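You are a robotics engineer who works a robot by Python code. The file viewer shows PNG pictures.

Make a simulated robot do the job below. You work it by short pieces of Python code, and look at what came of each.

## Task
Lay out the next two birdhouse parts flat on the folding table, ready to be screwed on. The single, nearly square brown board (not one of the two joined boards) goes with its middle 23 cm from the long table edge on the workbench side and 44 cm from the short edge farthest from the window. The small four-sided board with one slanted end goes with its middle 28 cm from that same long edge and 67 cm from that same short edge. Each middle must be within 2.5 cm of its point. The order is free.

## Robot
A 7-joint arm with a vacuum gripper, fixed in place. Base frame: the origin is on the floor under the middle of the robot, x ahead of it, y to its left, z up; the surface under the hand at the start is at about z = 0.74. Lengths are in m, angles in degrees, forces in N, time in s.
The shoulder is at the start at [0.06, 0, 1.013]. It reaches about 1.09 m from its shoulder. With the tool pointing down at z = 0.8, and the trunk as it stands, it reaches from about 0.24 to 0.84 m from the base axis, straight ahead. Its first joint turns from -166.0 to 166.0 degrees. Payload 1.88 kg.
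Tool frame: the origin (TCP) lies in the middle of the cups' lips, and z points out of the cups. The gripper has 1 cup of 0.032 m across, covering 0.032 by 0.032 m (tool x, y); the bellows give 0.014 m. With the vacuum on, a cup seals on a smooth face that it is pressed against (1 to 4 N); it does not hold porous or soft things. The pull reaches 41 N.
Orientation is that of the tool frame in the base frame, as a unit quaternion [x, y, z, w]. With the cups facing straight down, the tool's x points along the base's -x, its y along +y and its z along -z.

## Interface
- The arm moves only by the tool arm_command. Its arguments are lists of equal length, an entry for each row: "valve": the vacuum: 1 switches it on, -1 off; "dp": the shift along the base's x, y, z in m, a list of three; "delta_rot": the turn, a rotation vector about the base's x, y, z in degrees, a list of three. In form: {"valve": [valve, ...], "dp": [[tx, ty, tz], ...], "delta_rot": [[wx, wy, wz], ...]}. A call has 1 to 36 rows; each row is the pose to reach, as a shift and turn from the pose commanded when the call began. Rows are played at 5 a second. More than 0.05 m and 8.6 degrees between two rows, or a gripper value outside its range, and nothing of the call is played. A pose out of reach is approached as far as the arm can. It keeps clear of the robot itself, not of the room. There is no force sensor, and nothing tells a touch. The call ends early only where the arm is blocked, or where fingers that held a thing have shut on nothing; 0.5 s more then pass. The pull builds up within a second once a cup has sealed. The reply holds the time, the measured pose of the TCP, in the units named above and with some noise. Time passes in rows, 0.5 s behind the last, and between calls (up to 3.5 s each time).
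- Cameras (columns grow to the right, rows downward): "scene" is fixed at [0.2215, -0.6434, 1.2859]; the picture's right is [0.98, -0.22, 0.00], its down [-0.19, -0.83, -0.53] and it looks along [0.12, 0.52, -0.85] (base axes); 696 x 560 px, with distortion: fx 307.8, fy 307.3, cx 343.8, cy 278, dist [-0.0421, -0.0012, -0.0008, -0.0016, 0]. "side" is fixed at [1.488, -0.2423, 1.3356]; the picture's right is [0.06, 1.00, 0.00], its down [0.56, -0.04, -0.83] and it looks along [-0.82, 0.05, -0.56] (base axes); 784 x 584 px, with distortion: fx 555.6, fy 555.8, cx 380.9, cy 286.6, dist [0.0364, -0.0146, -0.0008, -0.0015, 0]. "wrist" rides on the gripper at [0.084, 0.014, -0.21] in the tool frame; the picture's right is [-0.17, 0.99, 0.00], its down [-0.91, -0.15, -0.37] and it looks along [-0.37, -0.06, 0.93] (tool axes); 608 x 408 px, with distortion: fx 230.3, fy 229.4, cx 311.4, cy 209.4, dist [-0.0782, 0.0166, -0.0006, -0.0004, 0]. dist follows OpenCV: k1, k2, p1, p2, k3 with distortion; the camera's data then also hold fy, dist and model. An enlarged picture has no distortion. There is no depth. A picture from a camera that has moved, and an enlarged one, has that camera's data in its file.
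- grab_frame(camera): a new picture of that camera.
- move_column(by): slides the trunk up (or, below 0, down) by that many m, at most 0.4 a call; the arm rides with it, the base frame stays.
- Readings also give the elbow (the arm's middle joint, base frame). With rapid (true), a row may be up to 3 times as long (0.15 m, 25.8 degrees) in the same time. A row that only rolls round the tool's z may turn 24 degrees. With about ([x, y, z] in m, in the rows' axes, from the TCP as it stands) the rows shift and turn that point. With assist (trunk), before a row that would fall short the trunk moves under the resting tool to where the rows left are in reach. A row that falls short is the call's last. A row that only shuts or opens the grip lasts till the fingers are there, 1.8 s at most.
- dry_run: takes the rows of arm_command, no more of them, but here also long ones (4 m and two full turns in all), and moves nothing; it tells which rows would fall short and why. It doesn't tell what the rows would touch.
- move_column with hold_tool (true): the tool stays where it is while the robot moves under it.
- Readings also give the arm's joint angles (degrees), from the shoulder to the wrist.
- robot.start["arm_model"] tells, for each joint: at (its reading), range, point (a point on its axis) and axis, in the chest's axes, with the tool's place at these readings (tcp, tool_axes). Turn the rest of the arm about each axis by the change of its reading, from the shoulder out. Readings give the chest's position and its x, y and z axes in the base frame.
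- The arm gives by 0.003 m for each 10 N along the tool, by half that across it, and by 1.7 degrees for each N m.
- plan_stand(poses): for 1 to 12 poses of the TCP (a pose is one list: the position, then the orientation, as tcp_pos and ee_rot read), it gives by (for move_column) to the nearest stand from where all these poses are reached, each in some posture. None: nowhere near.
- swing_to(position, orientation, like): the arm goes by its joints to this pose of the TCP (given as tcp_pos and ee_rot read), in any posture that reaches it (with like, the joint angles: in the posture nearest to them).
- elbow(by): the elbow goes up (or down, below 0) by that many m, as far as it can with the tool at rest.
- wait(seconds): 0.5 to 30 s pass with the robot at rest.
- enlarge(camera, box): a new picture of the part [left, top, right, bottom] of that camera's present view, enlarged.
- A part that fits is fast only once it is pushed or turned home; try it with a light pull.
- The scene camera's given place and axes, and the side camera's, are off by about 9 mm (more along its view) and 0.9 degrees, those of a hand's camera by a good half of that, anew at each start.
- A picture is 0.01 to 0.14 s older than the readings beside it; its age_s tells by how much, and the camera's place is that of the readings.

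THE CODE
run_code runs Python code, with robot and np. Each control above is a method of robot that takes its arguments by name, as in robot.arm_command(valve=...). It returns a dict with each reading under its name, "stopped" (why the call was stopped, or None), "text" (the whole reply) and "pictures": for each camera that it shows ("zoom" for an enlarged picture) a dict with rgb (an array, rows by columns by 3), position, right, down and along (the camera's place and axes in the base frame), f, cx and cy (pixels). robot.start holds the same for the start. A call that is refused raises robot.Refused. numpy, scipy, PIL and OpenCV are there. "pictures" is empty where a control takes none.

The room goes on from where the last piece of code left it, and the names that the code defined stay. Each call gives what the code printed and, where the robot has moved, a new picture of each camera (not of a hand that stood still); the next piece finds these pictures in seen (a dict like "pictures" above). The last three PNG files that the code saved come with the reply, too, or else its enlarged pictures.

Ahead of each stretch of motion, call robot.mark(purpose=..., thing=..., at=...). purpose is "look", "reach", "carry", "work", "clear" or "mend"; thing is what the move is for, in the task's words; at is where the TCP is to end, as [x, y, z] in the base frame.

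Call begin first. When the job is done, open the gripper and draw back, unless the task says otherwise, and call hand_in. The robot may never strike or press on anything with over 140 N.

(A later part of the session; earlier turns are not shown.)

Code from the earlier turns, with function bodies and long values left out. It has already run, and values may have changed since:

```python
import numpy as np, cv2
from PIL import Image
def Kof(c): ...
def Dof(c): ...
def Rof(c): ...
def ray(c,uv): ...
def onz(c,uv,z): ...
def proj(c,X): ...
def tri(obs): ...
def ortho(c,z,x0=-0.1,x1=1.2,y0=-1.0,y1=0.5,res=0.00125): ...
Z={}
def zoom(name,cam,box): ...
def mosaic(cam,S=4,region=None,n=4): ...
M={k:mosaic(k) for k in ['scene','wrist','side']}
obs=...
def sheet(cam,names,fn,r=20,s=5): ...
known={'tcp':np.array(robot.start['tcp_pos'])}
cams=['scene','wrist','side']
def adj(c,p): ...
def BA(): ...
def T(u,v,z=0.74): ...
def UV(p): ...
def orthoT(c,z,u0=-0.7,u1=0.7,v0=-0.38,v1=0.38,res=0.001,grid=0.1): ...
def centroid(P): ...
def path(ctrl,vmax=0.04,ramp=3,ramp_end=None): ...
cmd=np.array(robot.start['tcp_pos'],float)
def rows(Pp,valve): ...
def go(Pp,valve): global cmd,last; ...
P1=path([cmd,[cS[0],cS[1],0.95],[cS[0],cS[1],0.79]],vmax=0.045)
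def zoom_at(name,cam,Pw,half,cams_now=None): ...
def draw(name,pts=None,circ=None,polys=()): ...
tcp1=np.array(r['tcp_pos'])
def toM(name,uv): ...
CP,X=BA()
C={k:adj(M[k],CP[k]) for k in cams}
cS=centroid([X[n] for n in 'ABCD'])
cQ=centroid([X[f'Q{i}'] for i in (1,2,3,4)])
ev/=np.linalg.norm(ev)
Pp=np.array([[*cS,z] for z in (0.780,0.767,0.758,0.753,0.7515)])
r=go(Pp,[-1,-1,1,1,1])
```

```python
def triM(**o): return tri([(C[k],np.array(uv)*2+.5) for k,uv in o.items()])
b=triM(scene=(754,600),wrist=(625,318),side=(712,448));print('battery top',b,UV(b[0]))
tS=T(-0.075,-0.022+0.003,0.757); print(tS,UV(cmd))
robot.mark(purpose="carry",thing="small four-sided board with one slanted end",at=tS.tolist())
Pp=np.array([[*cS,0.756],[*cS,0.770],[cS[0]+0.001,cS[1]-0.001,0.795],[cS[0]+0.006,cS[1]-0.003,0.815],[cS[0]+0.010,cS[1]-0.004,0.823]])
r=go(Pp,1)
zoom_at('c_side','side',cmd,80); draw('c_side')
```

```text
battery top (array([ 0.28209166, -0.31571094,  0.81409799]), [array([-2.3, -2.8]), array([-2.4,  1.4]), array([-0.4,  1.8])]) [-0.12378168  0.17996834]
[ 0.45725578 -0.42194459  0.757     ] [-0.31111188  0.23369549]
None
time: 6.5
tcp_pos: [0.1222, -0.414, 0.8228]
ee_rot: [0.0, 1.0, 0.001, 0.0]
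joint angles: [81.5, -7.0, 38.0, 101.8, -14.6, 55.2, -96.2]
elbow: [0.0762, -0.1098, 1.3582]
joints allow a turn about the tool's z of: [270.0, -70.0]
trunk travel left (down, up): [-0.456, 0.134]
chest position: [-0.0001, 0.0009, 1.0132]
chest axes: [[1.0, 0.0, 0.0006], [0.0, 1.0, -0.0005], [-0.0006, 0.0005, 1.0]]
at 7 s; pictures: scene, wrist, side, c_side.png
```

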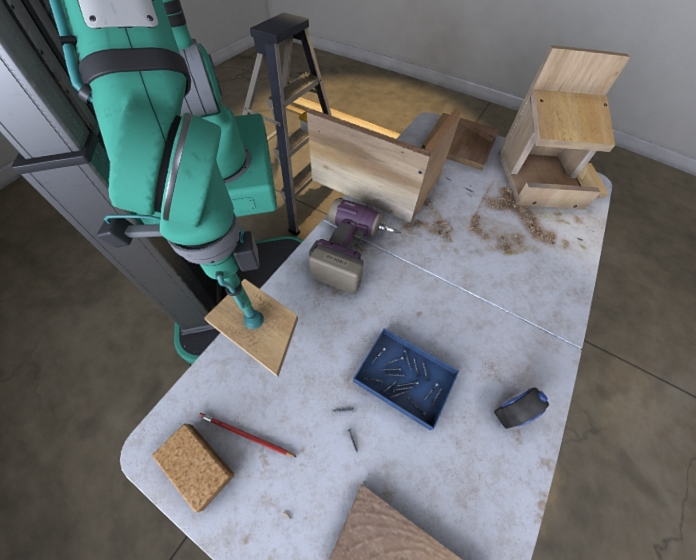

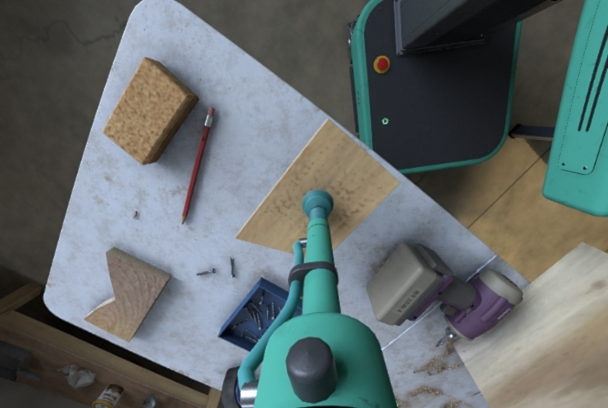

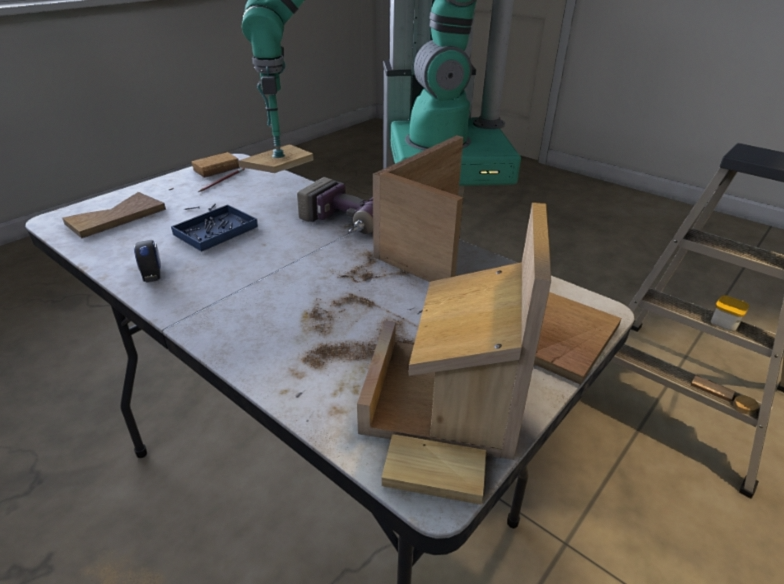

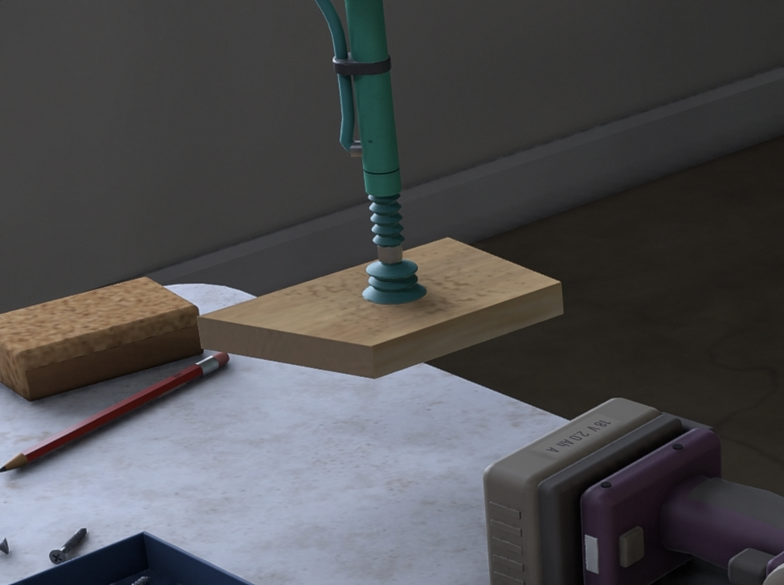

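```python
Pp=path([cmd,T(-0.27,0.14,0.875),T(-0.11,0.0,0.87),[tS[0],tS[1],0.82],[tS[0],tS[1],0.764]],vmax=0.04,ramp=3,ramp_end=4)
Pp=np.vstack([Pp,[tS[0],tS[1],0.759],[tS[0],tS[1],0.7555]])
print(np.c_[UV(Pp),Pp[:,2]].round(3))
r=go(Pp,1)
off=np.r_[tS[:2]-cS,0]
for k,h in [('scene',70),('side',90),('wrist',130)]:
    zoom_at('b_'+k,k,cmd,h); draw('b_'+k,[X[n]+off for n in 'ABCD'],cmd)
```

```text
[[-0.303  0.216  0.828]
 [-0.293  0.196  0.839]
 [-0.276  0.168  0.852]
 [-0.256  0.139  0.863]
 [-0.233  0.112  0.869]
 [-0.207  0.086  0.872]
 [-0.18   0.061  0.872]
 [-0.152  0.038  0.87 ]
 [-0.125  0.014  0.864]
 [-0.098 -0.006  0.851]
 [-0.082 -0.015  0.821]
 [-0.076 -0.018  0.791]
 [-0.075 -0.019  0.771]
 [-0.075 -0.019  0.764]
 [-0.075 -0.019  0.759]
 [-0.075 -0.019  0.756]]
None
time: 10.1
tcp_pos: [0.4573, -0.4217, 0.7566]
ee_rot: [0.0, 1.0, 0.001, 0.0]
joint angles: [46.7, 22.0, 33.5, 74.1, -15.7, 59.0, -62.6]
elbow: [0.2376, -0.1897, 1.2771]
joints allow a turn about the tool's z of: [230.0, -110.0]
trunk travel left (down, up): [-0.456, 0.134]
chest position: [-0.0001, 0.0008, 1.0132]
chest axes: [[1.0, 0.0, 0.0006], [0.0, 1.0, -0.0004], [-0.0006, 0.0004, 1.0]]
at 10 s; pictures: scene, wrist, side, b_scene.png, b_side.png, b_wrist.png
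```

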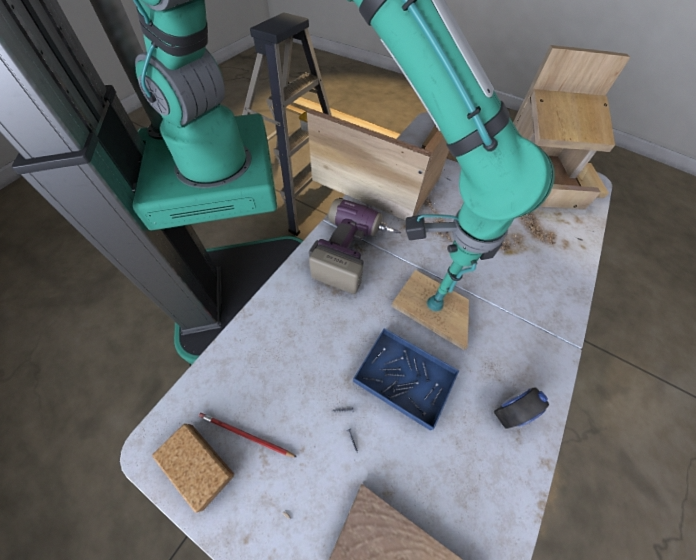

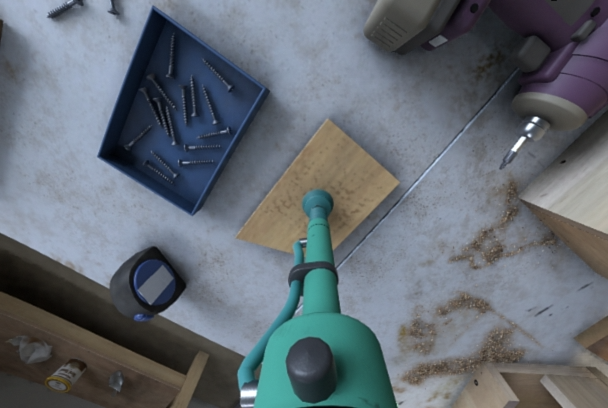

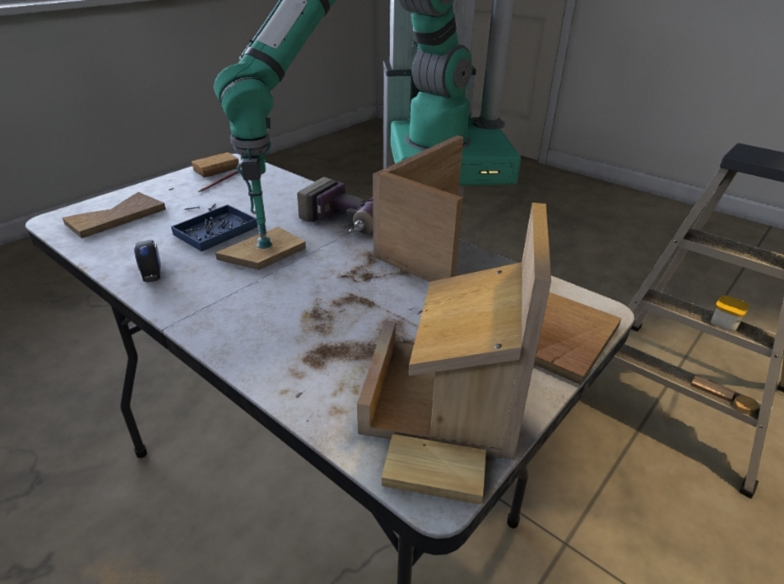

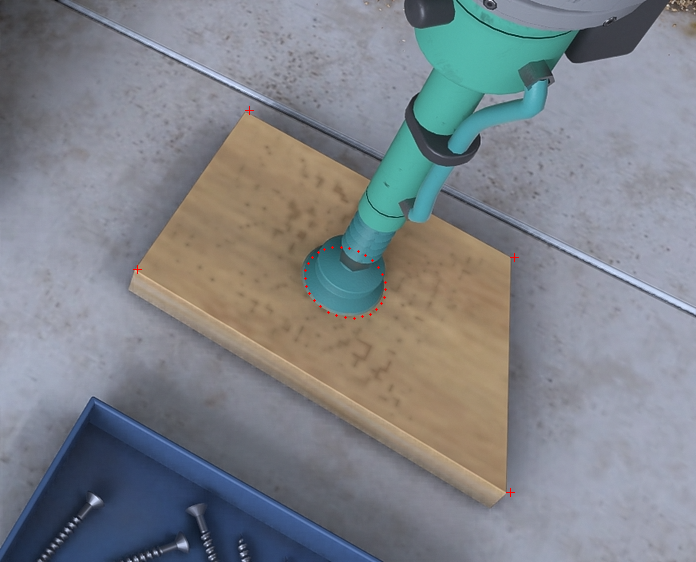

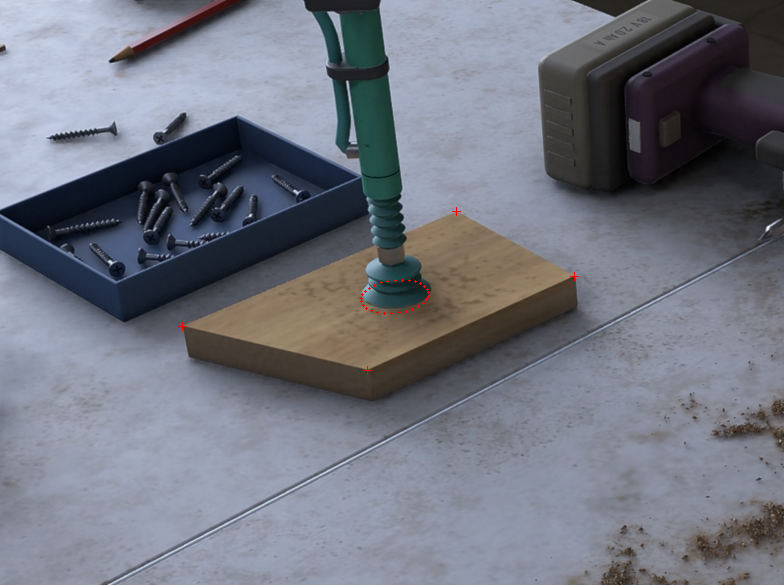

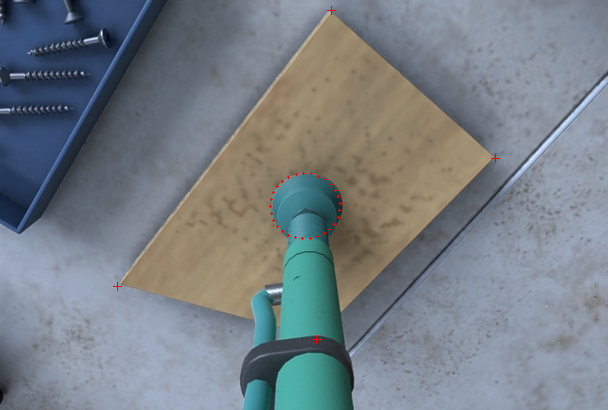

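```python
robot.mark(purpose="clear",thing="small four-sided board with one slanted end",at=[float(tS[0]),float(tS[1]),0.80])
Pp=np.array([[tS[0],tS[1],z] for z in (0.756,0.7565,0.758,0.765,0.783,0.80)])
r=go(Pp,-1)
for n,o in dict(Jend=dict(scene=(1007,294),wrist=(989,685),side=(996,483)),
  bhTopFrontL=dict(scene=(1204,151),side=(1143,487)),bhTopBackL=dict(scene=(1205,146),side=(1171,487)),
  bhTopFrontR=dict(scene=(1386,158),side=(1149,640)),
  roofFL=dict(scene=(1174,351),side=(939,644),wrist=(884,790)),roofFR=dict(scene=(1338,357),side=(899,809)),
  trayFL=dict(scene=(1141,447),side=(848,722))).items():
    p,e=triM(**o);print(n,p.round(3),UV(p).round(3),e)
print('Q',UV([X[f'Q{i}'] for i in (1,2,3,4)]).round(3),UV(cQ))
zoom_at('c_side','side',cmd-[0,0,0.03],90); draw('c_side',[X[n]+off for n in 'ABCD'])
```

```text
None
time: 12.9
tcp_pos: [0.4563, -0.4227, 0.803]
ee_rot: [0.0, 1.0, 0.001, 0.001]
joint angles: [46.8, 19.2, 31.1, 74.8, -17.3, 64.3, -64.3]
elbow: [0.2272, -0.1756, 1.2977]
joints allow a turn about the tool's z of: [240.0, -100.0]
trunk travel left (down, up): [-0.456, 0.134]
chest position: [-0.0002, -0.0006, 1.0121]
chest axes: [[1.0, 0.0, -0.0003], [0.0, 1.0, 0.0004], [0.0003, -0.0004, 1.0]]
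Jend [ 0.621 -0.053  0.925] [0.302 0.126] [array([-0.4, -3.3]), array([-9.8, -2.2]), array([ 5. , -1.2])]
bhTopFrontL [ 0.83  -0.003  1.02 ] [0.485 0.014] [array([-0.1,  2.7]), array([ 2.1, -3.1])]
bhTopBackL [0.84  0.011 1.022] [0.502 0.017] [array([ 0. , -3.4]), array([-2.8,  4. ])]
bhTopFrontR [ 1.011 -0.053  1.02 ] [ 0.578 -0.149] [array([-0. ,  2.3]), array([ 2.7, -3. ])]
roofFL [ 0.805 -0.128  0.882] [ 0.379 -0.056] [array([-1.8, -3.5]), array([0.2, 2.6]), array([-3.5,  0.1])]
roofFR [ 0.981 -0.177  0.881] [ 0.468 -0.216] [array([-0.4, -0.6]), array([-1.1,  0.7])]
trayFL [ 0.779 -0.19   0.796] [ 0.317 -0.083] [array([2.8, 5.5]), array([ 7.5, -5.2])]
Q [[0.583 0.23 ]
 [0.596 0.049]
 [0.398 0.035]
 [0.385 0.216]] [0.49046589 0.13260052]
at 13 s; pictures: scene, wrist, side, c_side.png
```

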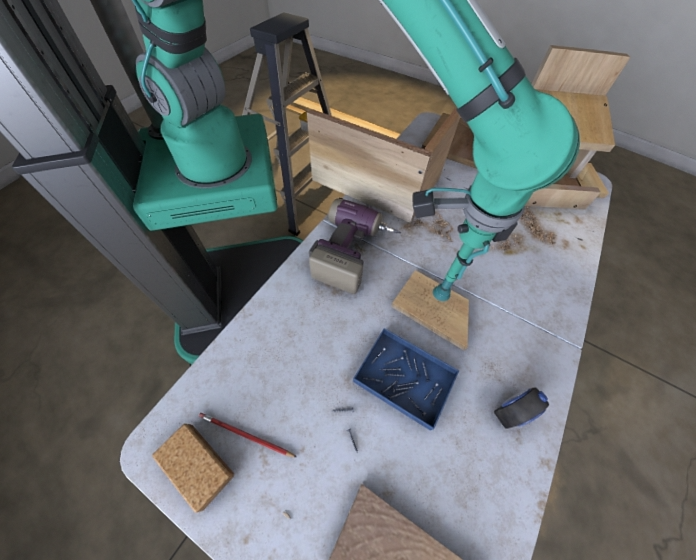

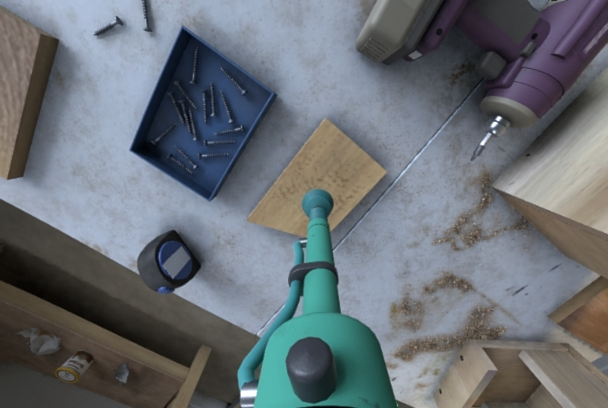

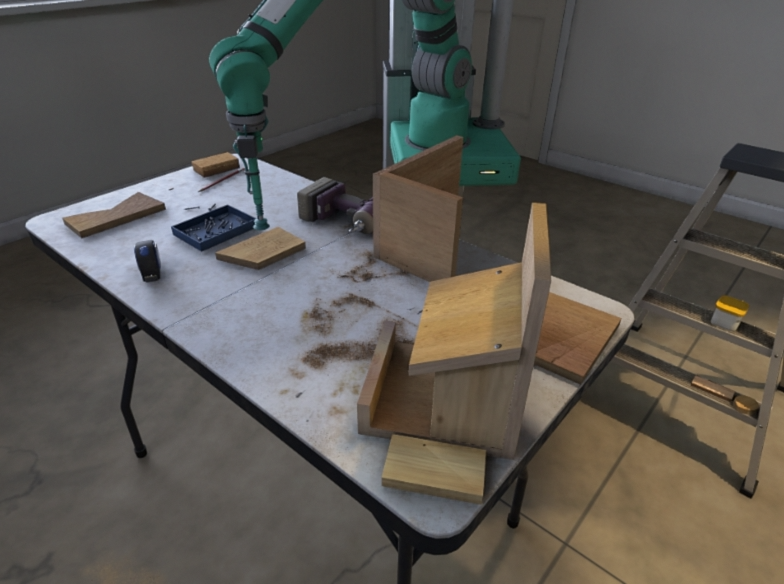

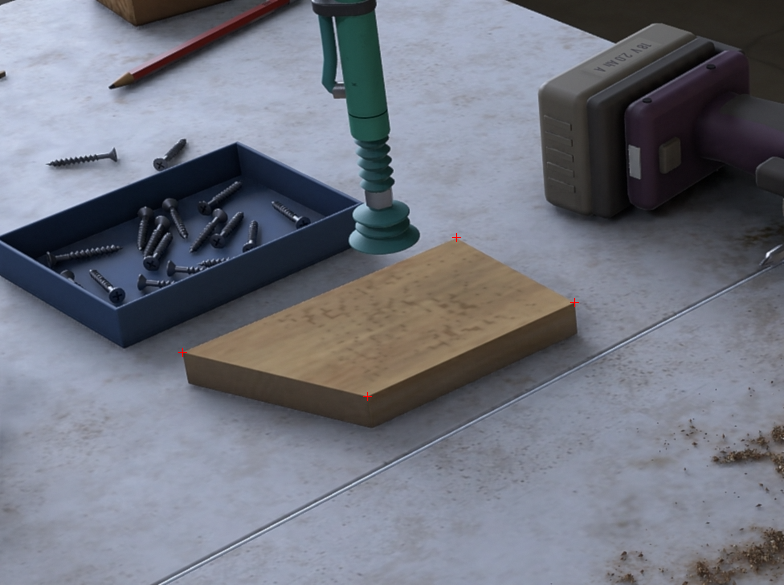

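```python
P2=path([cmd,T(0.06,0.015,0.985),T(0.40,0.125,1.02),[*cQ,0.93],[*cQ,0.782]],vmax=0.047,ramp=2,ramp_end=3)
print(np.c_[UV(P2),P2[:,2]].round(3))
print(robot.dry_run(**rows(P2,-1))['text'])
```

```text
[[-0.065 -0.016  0.814]
 [-0.039 -0.01   0.846]
 [-0.009 -0.002  0.878]
 [ 0.023  0.007  0.908]
 [ 0.058  0.017  0.936]
 [ 0.095  0.028  0.959]
 [ 0.134  0.04   0.978]
 [ 0.174  0.052  0.992]
 [ 0.217  0.066  1.001]
 [ 0.259  0.079  1.005]
 [ 0.302  0.093  1.007]
 [ 0.345  0.106  1.007]
 [ 0.388  0.117  1.001]
 [ 0.43   0.127  0.987]
 [ 0.46   0.13   0.955]
 [ 0.477  0.131  0.913]
 [ 0.485  0.132  0.869]
 [ 0.489  0.133  0.825]
 [ 0.49   0.133  0.794]
 [ 0.49   0.133  0.782]]
every row is in reach
at 13 s; pictures: scene, wrist, side
```

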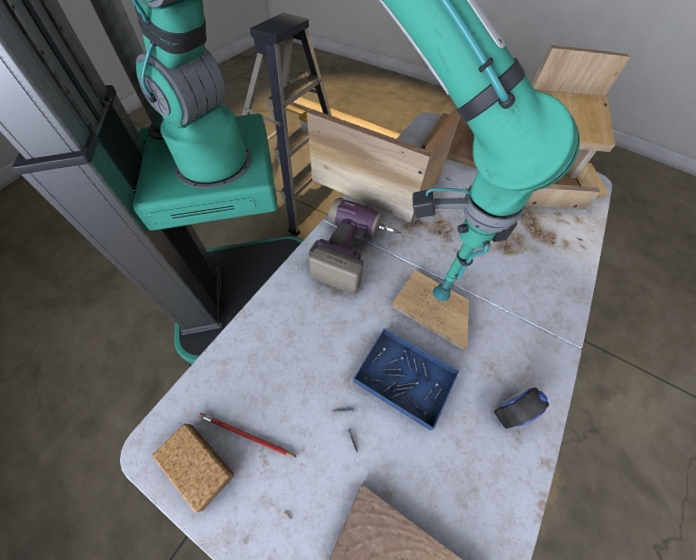

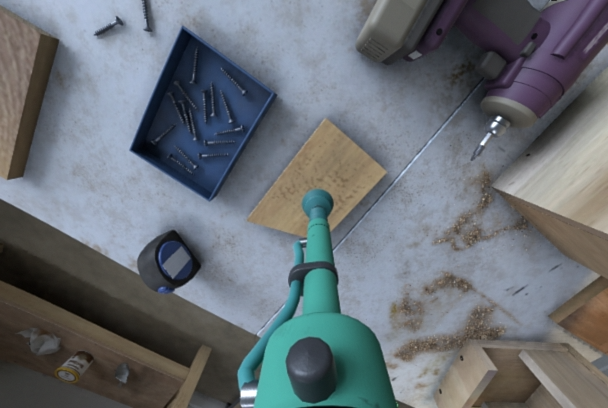

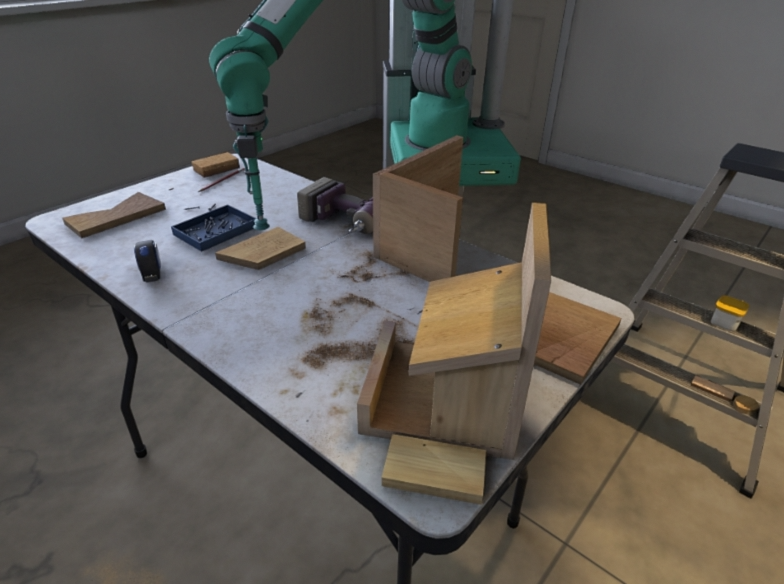

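```python
robot.mark(purpose="reach",thing="nearly square brown board",at=[float(cQ[0]),float(cQ[1]),0.753])
P2=path([cmd,T(0.06,0.015,0.975),T(0.40,0.125,1.005),[*cQ,0.93],[*cQ,0.795]],vmax=0.047,ramp=2,ramp_end=3)
r=go(P2,-1)
Qs=[X[f'Q{i}'] for i in (1,2,3,4)]
zoom_at('d_scene','scene',cmd+[0,0,0.1],120); draw('d_scene',Qs,cmd)
zoom_at('d_side','side',cmd+[0,0,0.13],170); draw('d_side',Qs,cmd)
zoom_at('d_wrist','wrist',cmd,200); draw('d_wrist',Qs+[[*cQ,0.756]],cmd)
```

```text
None
time: 17.3
tcp_pos: [0.7506, 0.0845, 0.796]
ee_rot: [0.0, 1.0, 0.0, 0.0]
joint angles: [-7.0, 41.7, 21.1, 50.2, -22.4, 79.1, -15.4]
elbow: [0.385, 0.0367, 1.2176]
joints allow a turn about the tool's z of: [190.0, -150.0]
trunk travel left (down, up): [-0.456, 0.134]
chest position: [0.0003, 0.0008, 1.0133]
chest axes: [[1.0, 0.0, -0.001], [0.0, 1.0, -0.0005], [0.001, 0.0005, 1.0]]
at 17 s; pictures: scene, wrist, side, d_scene.png, d_side.png, d_wrist.png
```

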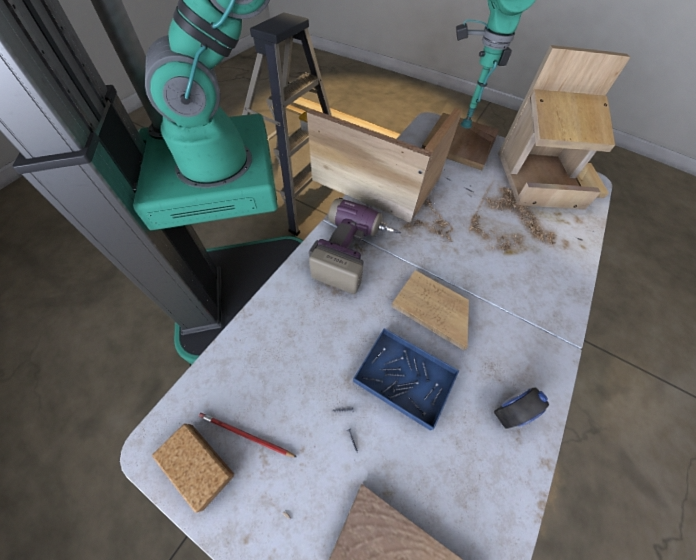

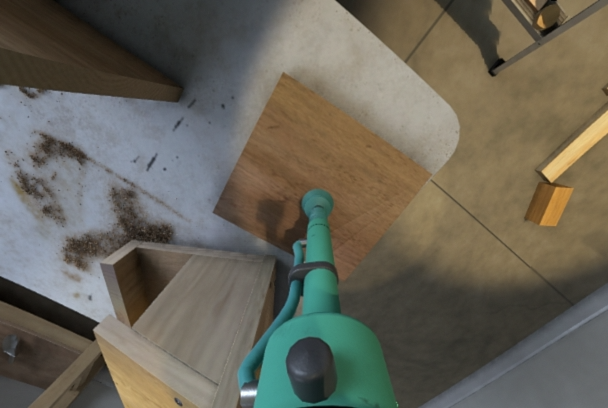

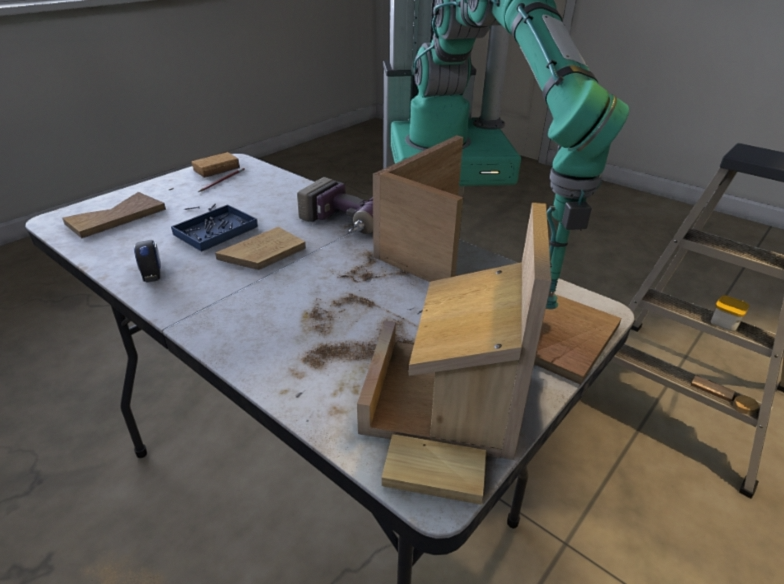

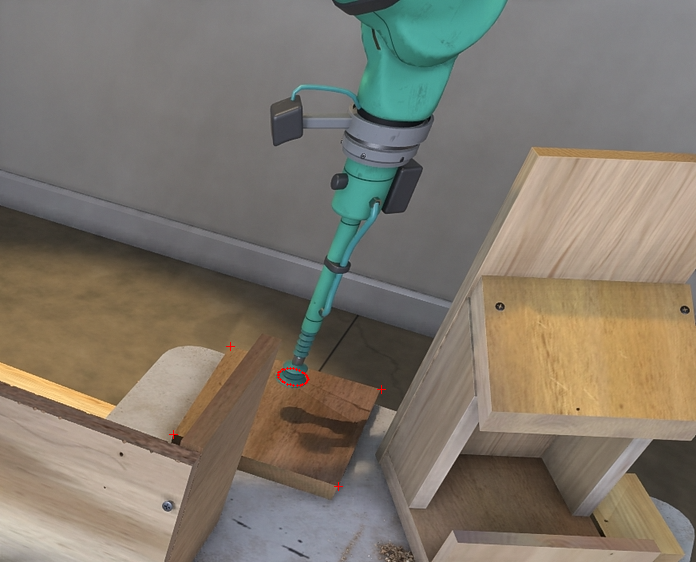

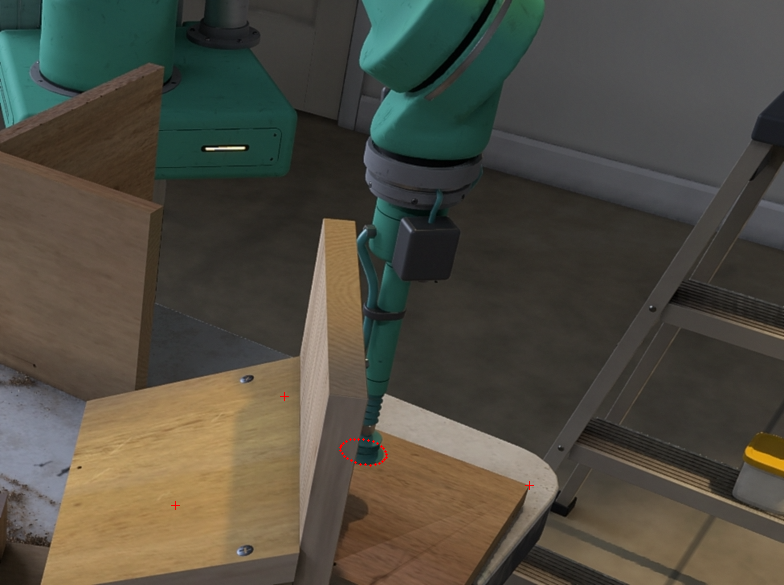

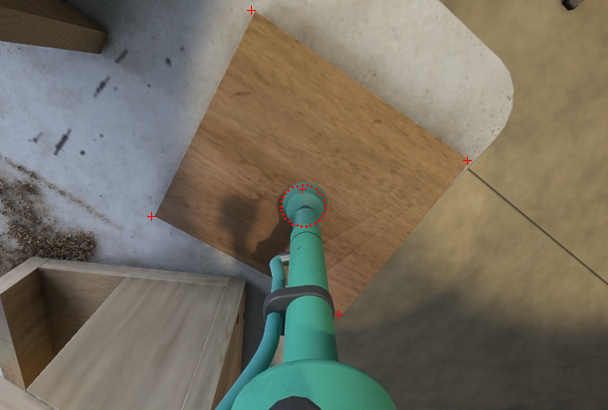

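```python
Pp=np.array([[*cQ,z] for z in (0.785,0.770,0.760,0.755,0.752)])
r=go(Pp,[-1,-1,1,1,1])
zoom_at('d_scene','scene',cmd,58); draw('d_scene',Qs,cmd)
zoom_at('d_wrist','wrist',cmd,240); draw('d_wrist',Qs,cmd)
```

```text
None
time: 18.6
tcp_pos: [0.7492, 0.0859, 0.758]
ee_rot: [0.0, 1.0, 0.0, 0.001]
joint angles: [-7.1, 43.5, 24.3, 48.2, -21.1, 75.4, -14.1]
elbow: [0.3945, 0.0405, 1.1946]
joints allow a turn about the tool's z of: [190.0, -160.0]
trunk travel left (down, up): [-0.456, 0.134]
chest position: [-0.0007, -0.0, 1.0129]
chest axes: [[1.0, -0.0001, 0.0012], [0.0001, 1.0, -0.0002], [-0.0012, 0.0002, 1.0]]
at 19 s; pictures: scene, wrist, side, d_scene.png, d_wrist.png
```

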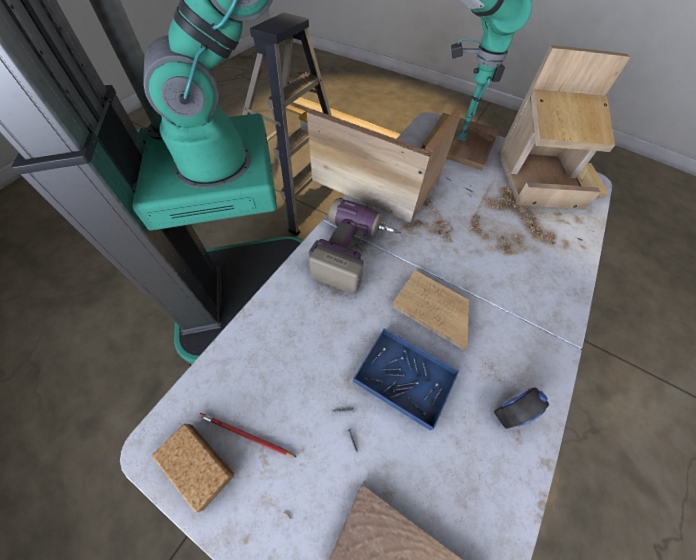

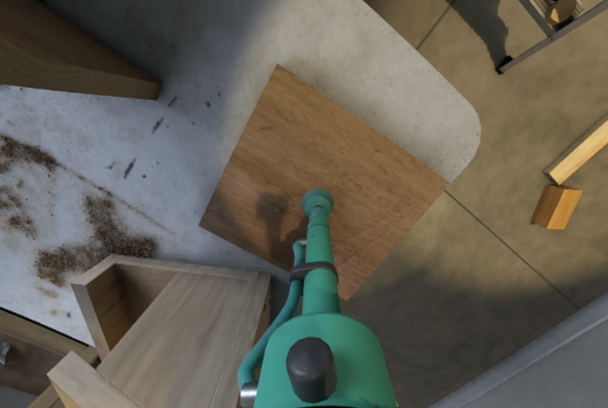

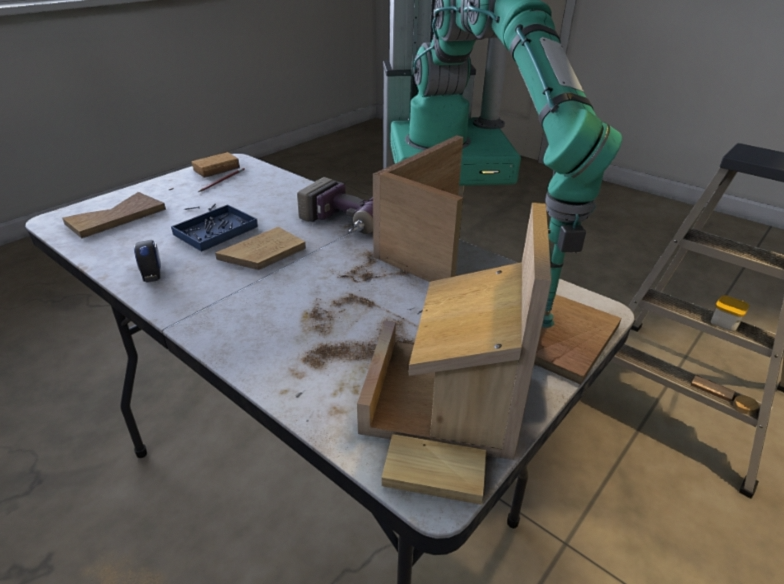

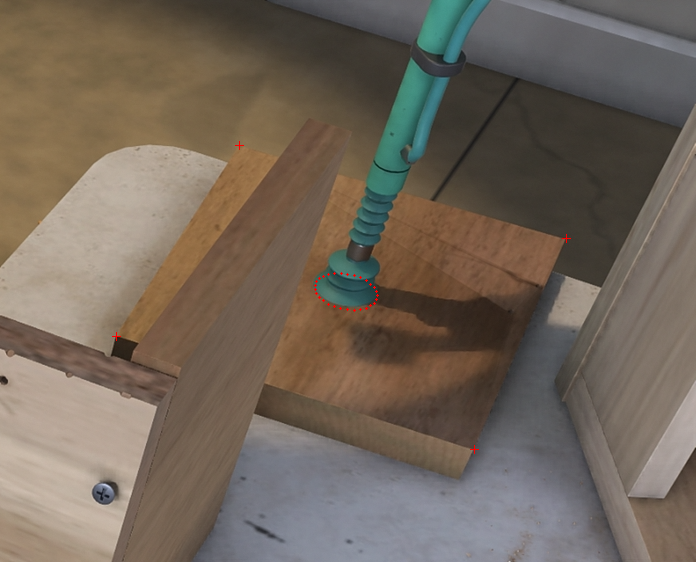

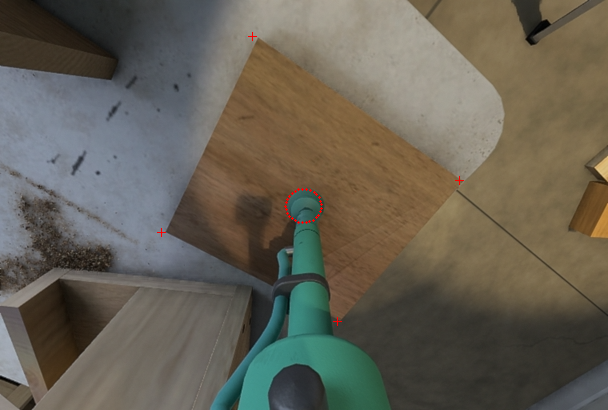

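```python
tQ=T(0.155,-0.072,0.757);uvQ=UV(cQ)
obst={'joinS':([(0.105,0.118),(0.305,0.118),(0.305,0.142),(0.105,0.142)],0.926),'joinL':([(0.103,0.118),(0.127,0.118),(0.127,0.41),(0.103,0.41)],0.926),
'back':([(0.485,0.014),(0.502,0.02),(0.595,-0.14),(0.578,-0.149)],1.023),'roof':([(0.37,-0.054),(0.485,0.012),(0.578,-0.149),(0.465,-0.22)],0.935),
'tray':([(0.315,-0.083),(0.485,.014),(0.578,-0.149),(0.41,-0.245)],0.80)}
Qrel=UV(Qs)-uvQ
g=np.linspace(0,1,21);BP=np.array([Qrel[0]+a*(Qrel[1]-Qrel[0])+b*(Qrel[3]-Qrel[0]) for a in g for b in g])
def clear(p):
    pts=BP+UV(p);zb=p[2]-0.019;o={}
    for n,(poly,zt) in obst.items():
        pl=(np.array(poly)*1000).astype(np.float32)
        d=min(max(0,-cv2.pointPolygonTest(pl,(float(a*1000),float(b*1000)),True)) for a,b in pts)/1000
        o[n]=round(float(np.hypot(d,max(0,zb-zt))),3)
    return o
L1=np.array([T(uvQ[0]+du,uvQ[1]+dv,z) for du,dv,z in [(0,0,0.757),(0,0.001,0.768),(-0.001,0.006,0.788),(-0.003,0.012,0.808),(-0.004,0.015,0.818)]])
P3=path([L1[-1],T(0.475,0.17,1.0),T(0.30,0.10,1.005),T(0.165,-0.065,0.98),T(0.155,-0.072,0.86),T(0.155,-0.072,0.775)],vmax=0.036,ramp=3,ramp_end=4)
for p in np.vstack([L1,P3]): print(np.r_[UV(p),p[2]].round(3),clear(p))
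print(robot.dry_run(**rows(np.vstack([L1,P3]),1))['text'])
robot.mark(purpose="carry",thing="nearly square brown board",at=tQ.tolist())
r=go(L1,1)
zoom_at('d_scene','scene',cmd,70); draw('d_scene',np.array(Qs)+cmd-[*cQ,0.756],cmd)
zoom_at('d_side','side',cmd,130); draw('d_side',np.array(Qs)+cmd-[*cQ,0.756],cmd)
```

```text
[0.49  0.133 0.757] {'joinS': 0.085, 'joinL': 0.258, 'back': 0.022, 'roof': 0.029, 'tray': 0.027}
[0.49  0.134 0.768] {'joinS': 0.085, 'joinL': 0.258, 'back': 0.023, 'roof': 0.03, 'tray': 0.028}
[0.489 0.139 0.788] {'joinS': 0.084, 'joinL': 0.257, 'back': 0.028, 'roof': 0.035, 'tray': 0.033}
[0.487 0.145 0.808] {'joinS': 0.083, 'joinL': 0.255, 'back': 0.035, 'roof': 0.041, 'tray': 0.039}
[0.486 0.148 0.818] {'joinS': 0.082, 'joinL': 0.254, 'back': 0.038, 'roof': 0.044, 'tray': 0.042}
[0.486 0.149 0.827] {'joinS': 0.081, 'joinL': 0.253, 'back': 0.039, 'roof': 0.045, 'tray': 0.044}
[0.484 0.151 0.852] {'joinS': 0.079, 'joinL': 0.251, 'back': 0.041, 'roof': 0.048, 'tray': 0.057}
[0.479 0.154 0.885] {'joinS': 0.075, 'joinL': 0.246, 'back': 0.045, 'roof': 0.052, 'tray': 0.083}
[0.47  0.156 0.919] {'joinS': 0.067, 'joinL': 0.238, 'back': 0.047, 'roof': 0.054, 'tray': 0.113}
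[0.458 0.156 0.952] {'joinS': 0.054, 'joinL': 0.225, 'back': 0.048, 'roof': 0.055, 'tray': 0.143}
[0.438 0.152 0.98 ] {'joinS': 0.049, 'joinL': 0.208, 'back': 0.046, 'roof': 0.059, 'tray': 0.169}
[0.41  0.143 0.999] {'joinS': 0.054, 'joinL': 0.185, 'back': 0.039, 'roof': 0.064, 'tray': 0.185}
[0.377 0.131 1.003] {'joinS': 0.058, 'joinL': 0.156, 'back': 0.032, 'roof': 0.06, 'tray': 0.187}
[0.346 0.115 1.003] {'joinS': 0.058, 'joinL': 0.127, 'back': 0.038, 'roof': 0.059, 'tray': 0.187}
[0.316 0.096 1.002] {'joinS': 0.057, 'joinL': 0.101, 'back': 0.063, 'roof': 0.058, 'tray': 0.185}
[0.288 0.075 1.   ] {'joinS': 0.055, 'joinL': 0.078, 'back': 0.092, 'roof': 0.053, 'tray': 0.183}
[0.263 0.051 0.997] {'joinS': 0.052, 'joinL': 0.06, 'back': 0.12, 'roof': 0.047, 'tray': 0.179}
[0.239 0.025 0.994] {'joinS': 0.049, 'joinL': 0.05, 'back': 0.145, 'roof': 0.047, 'tray': 0.175}
[ 0.217 -0.001  0.989] {'joinS': 0.049, 'joinL': 0.056, 'back': 0.169, 'roof': 0.06, 'tray': 0.17}
[ 0.195 -0.027  0.98 ] {'joinS': 0.059, 'joinL': 0.069, 'back': 0.193, 'roof': 0.077, 'tray': 0.161}
[ 0.176 -0.051  0.963] {'joinS': 0.073, 'joinL': 0.083, 'back': 0.214, 'roof': 0.095, 'tray': 0.148}
[ 0.162 -0.066  0.935] {'joinS': 0.086, 'joinL': 0.096, 'back': 0.228, 'roof': 0.109, 'tray': 0.127}
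[ 0.159 -0.07   0.9  ] {'joinS': 0.09, 'joinL': 0.098, 'back': 0.233, 'roof': 0.113, 'tray': 0.098}
[ 0.157 -0.071  0.865] {'joinS': 0.091, 'joinL': 0.1, 'back': 0.234, 'roof': 0.115, 'tray': 0.074}
[ 0.156 -0.072  0.831] {'joinS': 0.092, 'joinL': 0.1, 'back': 0.236, 'roof': 0.116, 'tray': 0.06}
[ 0.155 -0.072  0.801] {'joinS': 0.092, 'joinL': 0.101, 'back': 0.236, 'roof': 0.116, 'tray': 0.059}
[ 0.155 -0.072  0.782] {'joinS': 0.092, 'joinL': 0.101, 'back': 0.236, 'roof': 0.116, 'tray': 0.06}
[ 0.155 -0.072  0.775] {'joinS': 0.092, 'joinL': 0.101, 'back': 0.236, 'roof': 0.116, 'tray': 0.06}
every row is in reach
None
time: 20.7
tcp_pos: [0.736, 0.0935, 0.8206]
ee_rot: [0.0, 1.0, 0.0, -0.001]
joint angles: [-7.8, 37.9, 22.7, 51.2, -23.0, 80.7, -15.2]
elbow: [0.3689, 0.0446, 1.2312]
joints allow a turn about the tool's z of: [190.0, -150.0]
trunk travel left (down, up): [-0.456, 0.134]
chest position: [-0.0011, -0.0004, 1.0127]
chest axes: [[1.0, 0.0, 0.0005], [0.0, 1.0, -0.0004], [-0.0005, 0.0004, 1.0]]
at 21 s; pictures: scene, wrist, side, d_scene.png, d_side.png
```

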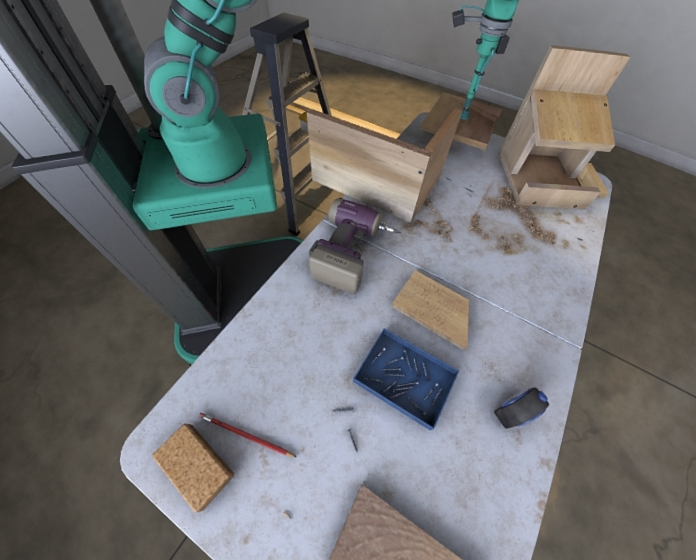

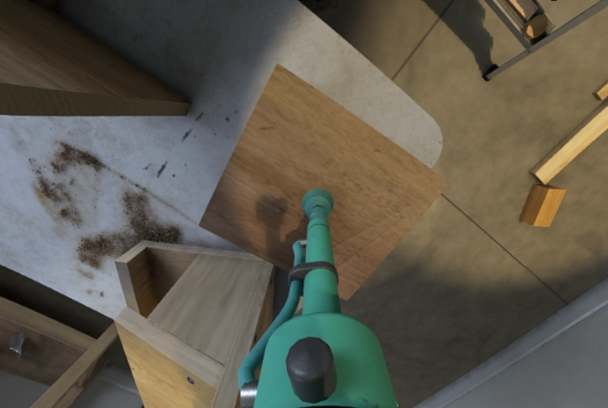

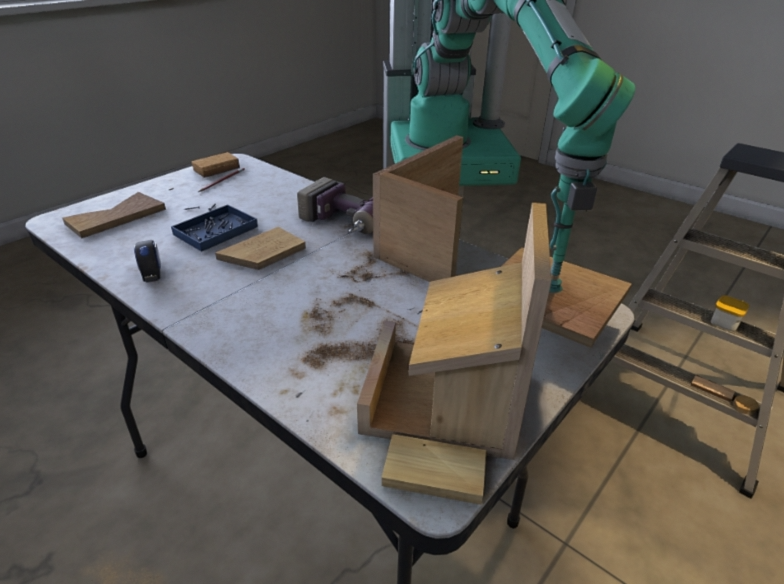

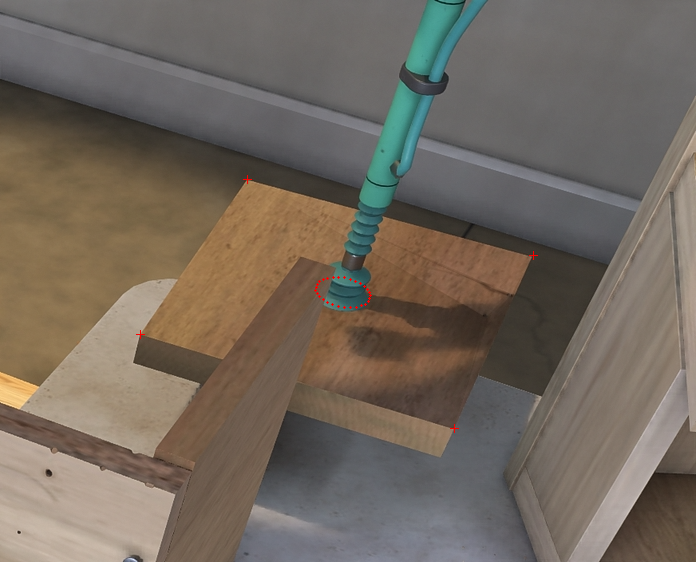

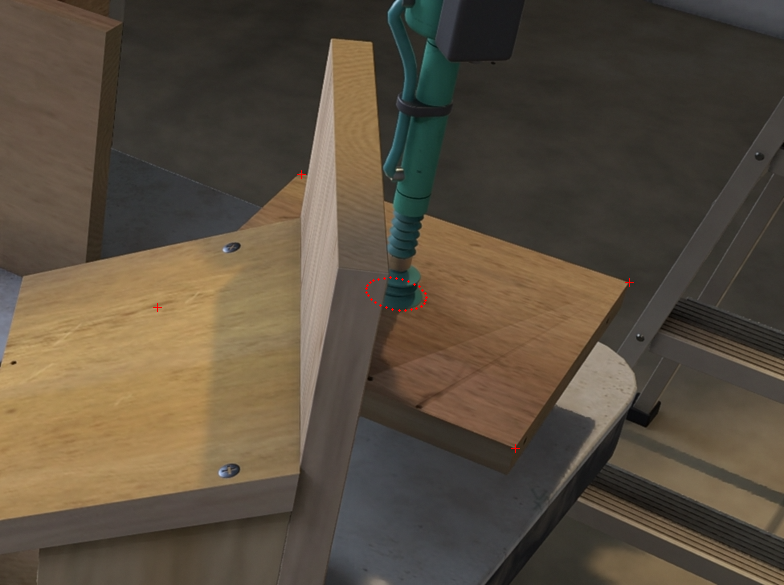

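```python
P3=path([cmd,T(0.475,0.172,1.0),T(0.295,0.11,1.005),T(0.165,-0.065,0.98),T(0.155,-0.072,0.86),T(0.155,-0.072,0.766)],vmax=0.036,ramp=3,ramp_end=4)
P3=np.vstack([P3,T(0.155,-0.072,0.7605),T(0.155,-0.072,0.7565)])
print(min(min(clear(p).values()) for p in P3))
r=go(P3,1)
offQ=np.r_[tQ[:2]-cQ,0.0015]
for k,h in [('scene',80),('side',130),('wrist',240)]:
    zoom_at('b_'+k,k,cmd,h); draw('b_'+k,np.array(Qs)+offQ,cmd)
```

```text
0.039
None
time: 26.0
tcp_pos: [0.6574, -0.2946, 0.7586]
ee_rot: [0.0, 1.0, 0.0, -0.001]
joint angles: [26.3, 38.1, 24.9, 57.4, -19.4, 70.2, -45.7]
elbow: [0.343, -0.1398, 1.2242]
joints allow a turn about the tool's z of: [220.0, -120.0]
trunk travel left (down, up): [-0.456, 0.134]
chest position: [-0.001, -0.0005, 1.0127]
chest axes: [[1.0, 0.0, 0.0004], [0.0, 1.0, -0.0003], [-0.0004, 0.0003, 1.0]]
at 26 s; pictures: scene, wrist, side, b_scene.png, b_side.png, b_wrist.png
```

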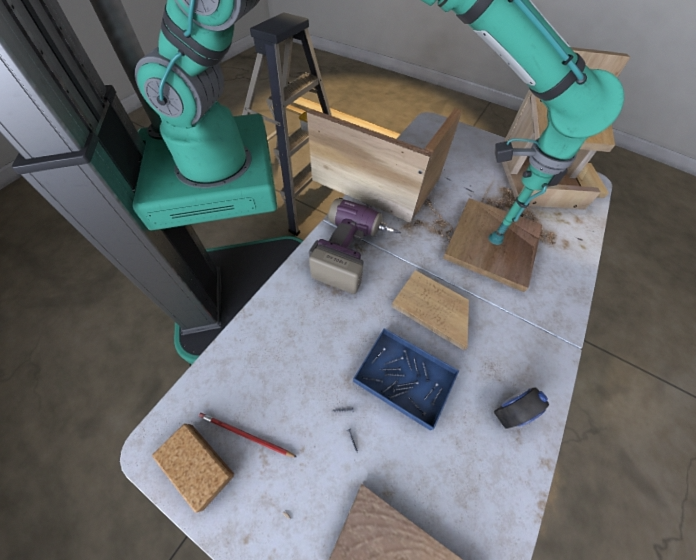

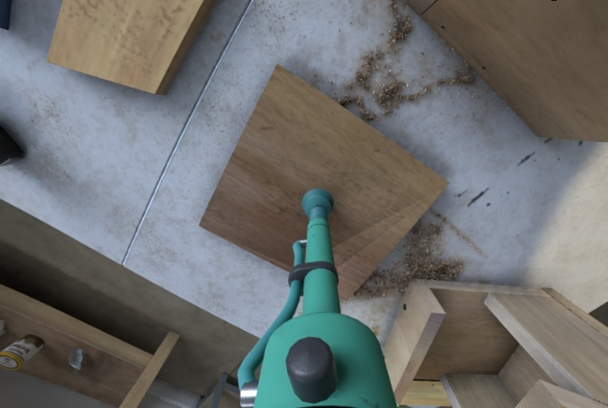

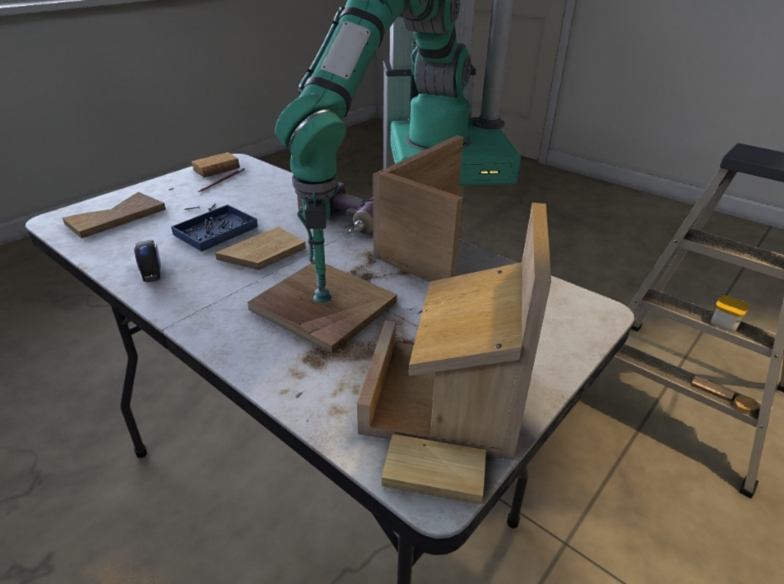

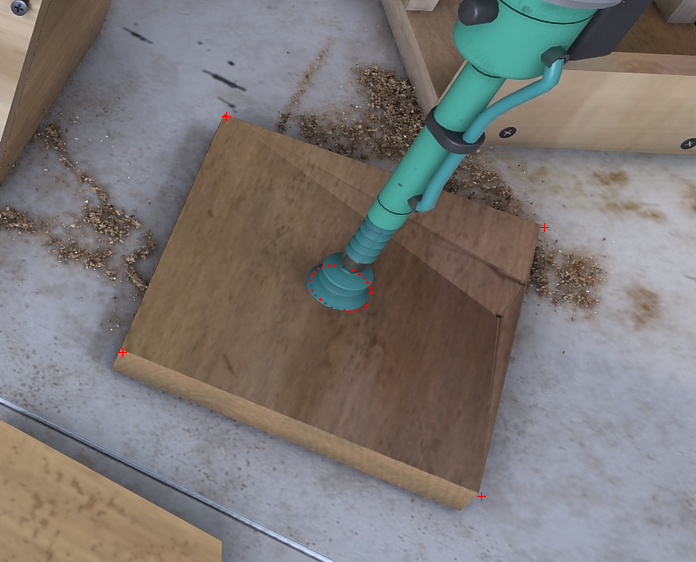

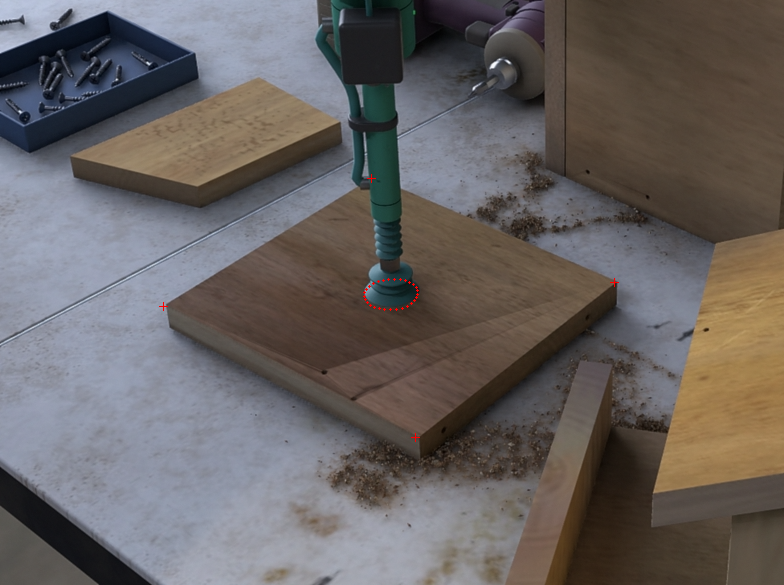

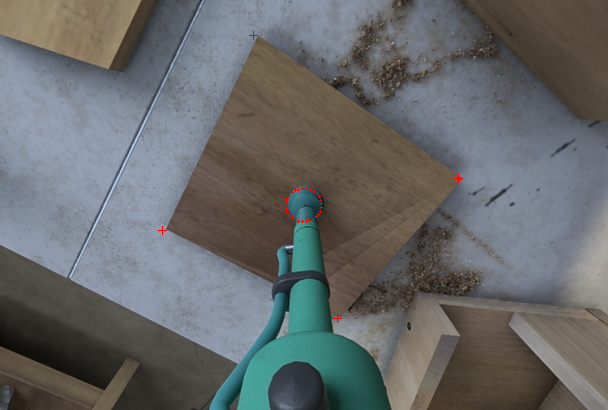

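```python
end=T(0.13,-0.06,0.95)
robot.mark(purpose="clear",thing="nearly square brown board",at=end.tolist())
Pp=np.vstack([[T(0.155,-0.072,z) for z in (0.757,0.7575,0.759)],path([T(0.155,-0.072,0.759),T(0.155,-0.072,0.86),end],vmax=0.045,ramp=3)])
r=go(Pp,-1)
F={k:adj(mosaic(k,n=3),CP[k]) for k in ['scene','side']}
for k in F:
    a=orthoT(F[k],0.739,grid=0)
    Image.fromarray(a).save(f'f_{k}.png')
ims=[]
for k in F:
    a=orthoT(F[k],0.7575,u0=-0.2,u1=0.35,v0=-0.22,v1=0.12,res=0.0008,grid=0)
    for u,v in [(0.155,-0.072),(-0.075,-0.022)]:
        p=(int(round((u+0.2)/0.0008)),int(round((0.12-v)/0.0008)));cv2.circle(a,p,int(0.025/0.0008),(255,0,0),1);cv2.drawMarker(a,p,(255,0,0),cv2.MARKER_CROSS,9,1);print(p)
    ims.append(a)
Image.fromarray(np.vstack(ims)).save('f_top.png')
```

```text
None
time: 29.5
tcp_pos: [0.63, -0.3056, 0.9512]
ee_rot: [0.0, 1.0, 0.0, -0.001]
joint angles: [28.2, 29.4, 14.8, 57.9, -27.8, 93.1, -56.0]
elbow: [0.2939, -0.1266, 1.2995]
joints allow a turn about the tool's z of: [230.0, -110.0]
trunk travel left (down, up): [-0.456, 0.134]
chest position: [0.0009, 0.0006, 1.0137]
chest axes: [[1.0, 0.0, -0.0007], [0.0, 1.0, 0.0002], [0.0007, -0.0002, 1.0]]
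(444, 240)
(156, 177)
(444, 240)
(156, 177)
at 30 s; pictures: scene, wrist, side, f_scene.png, f_side.png, f_top.png
```

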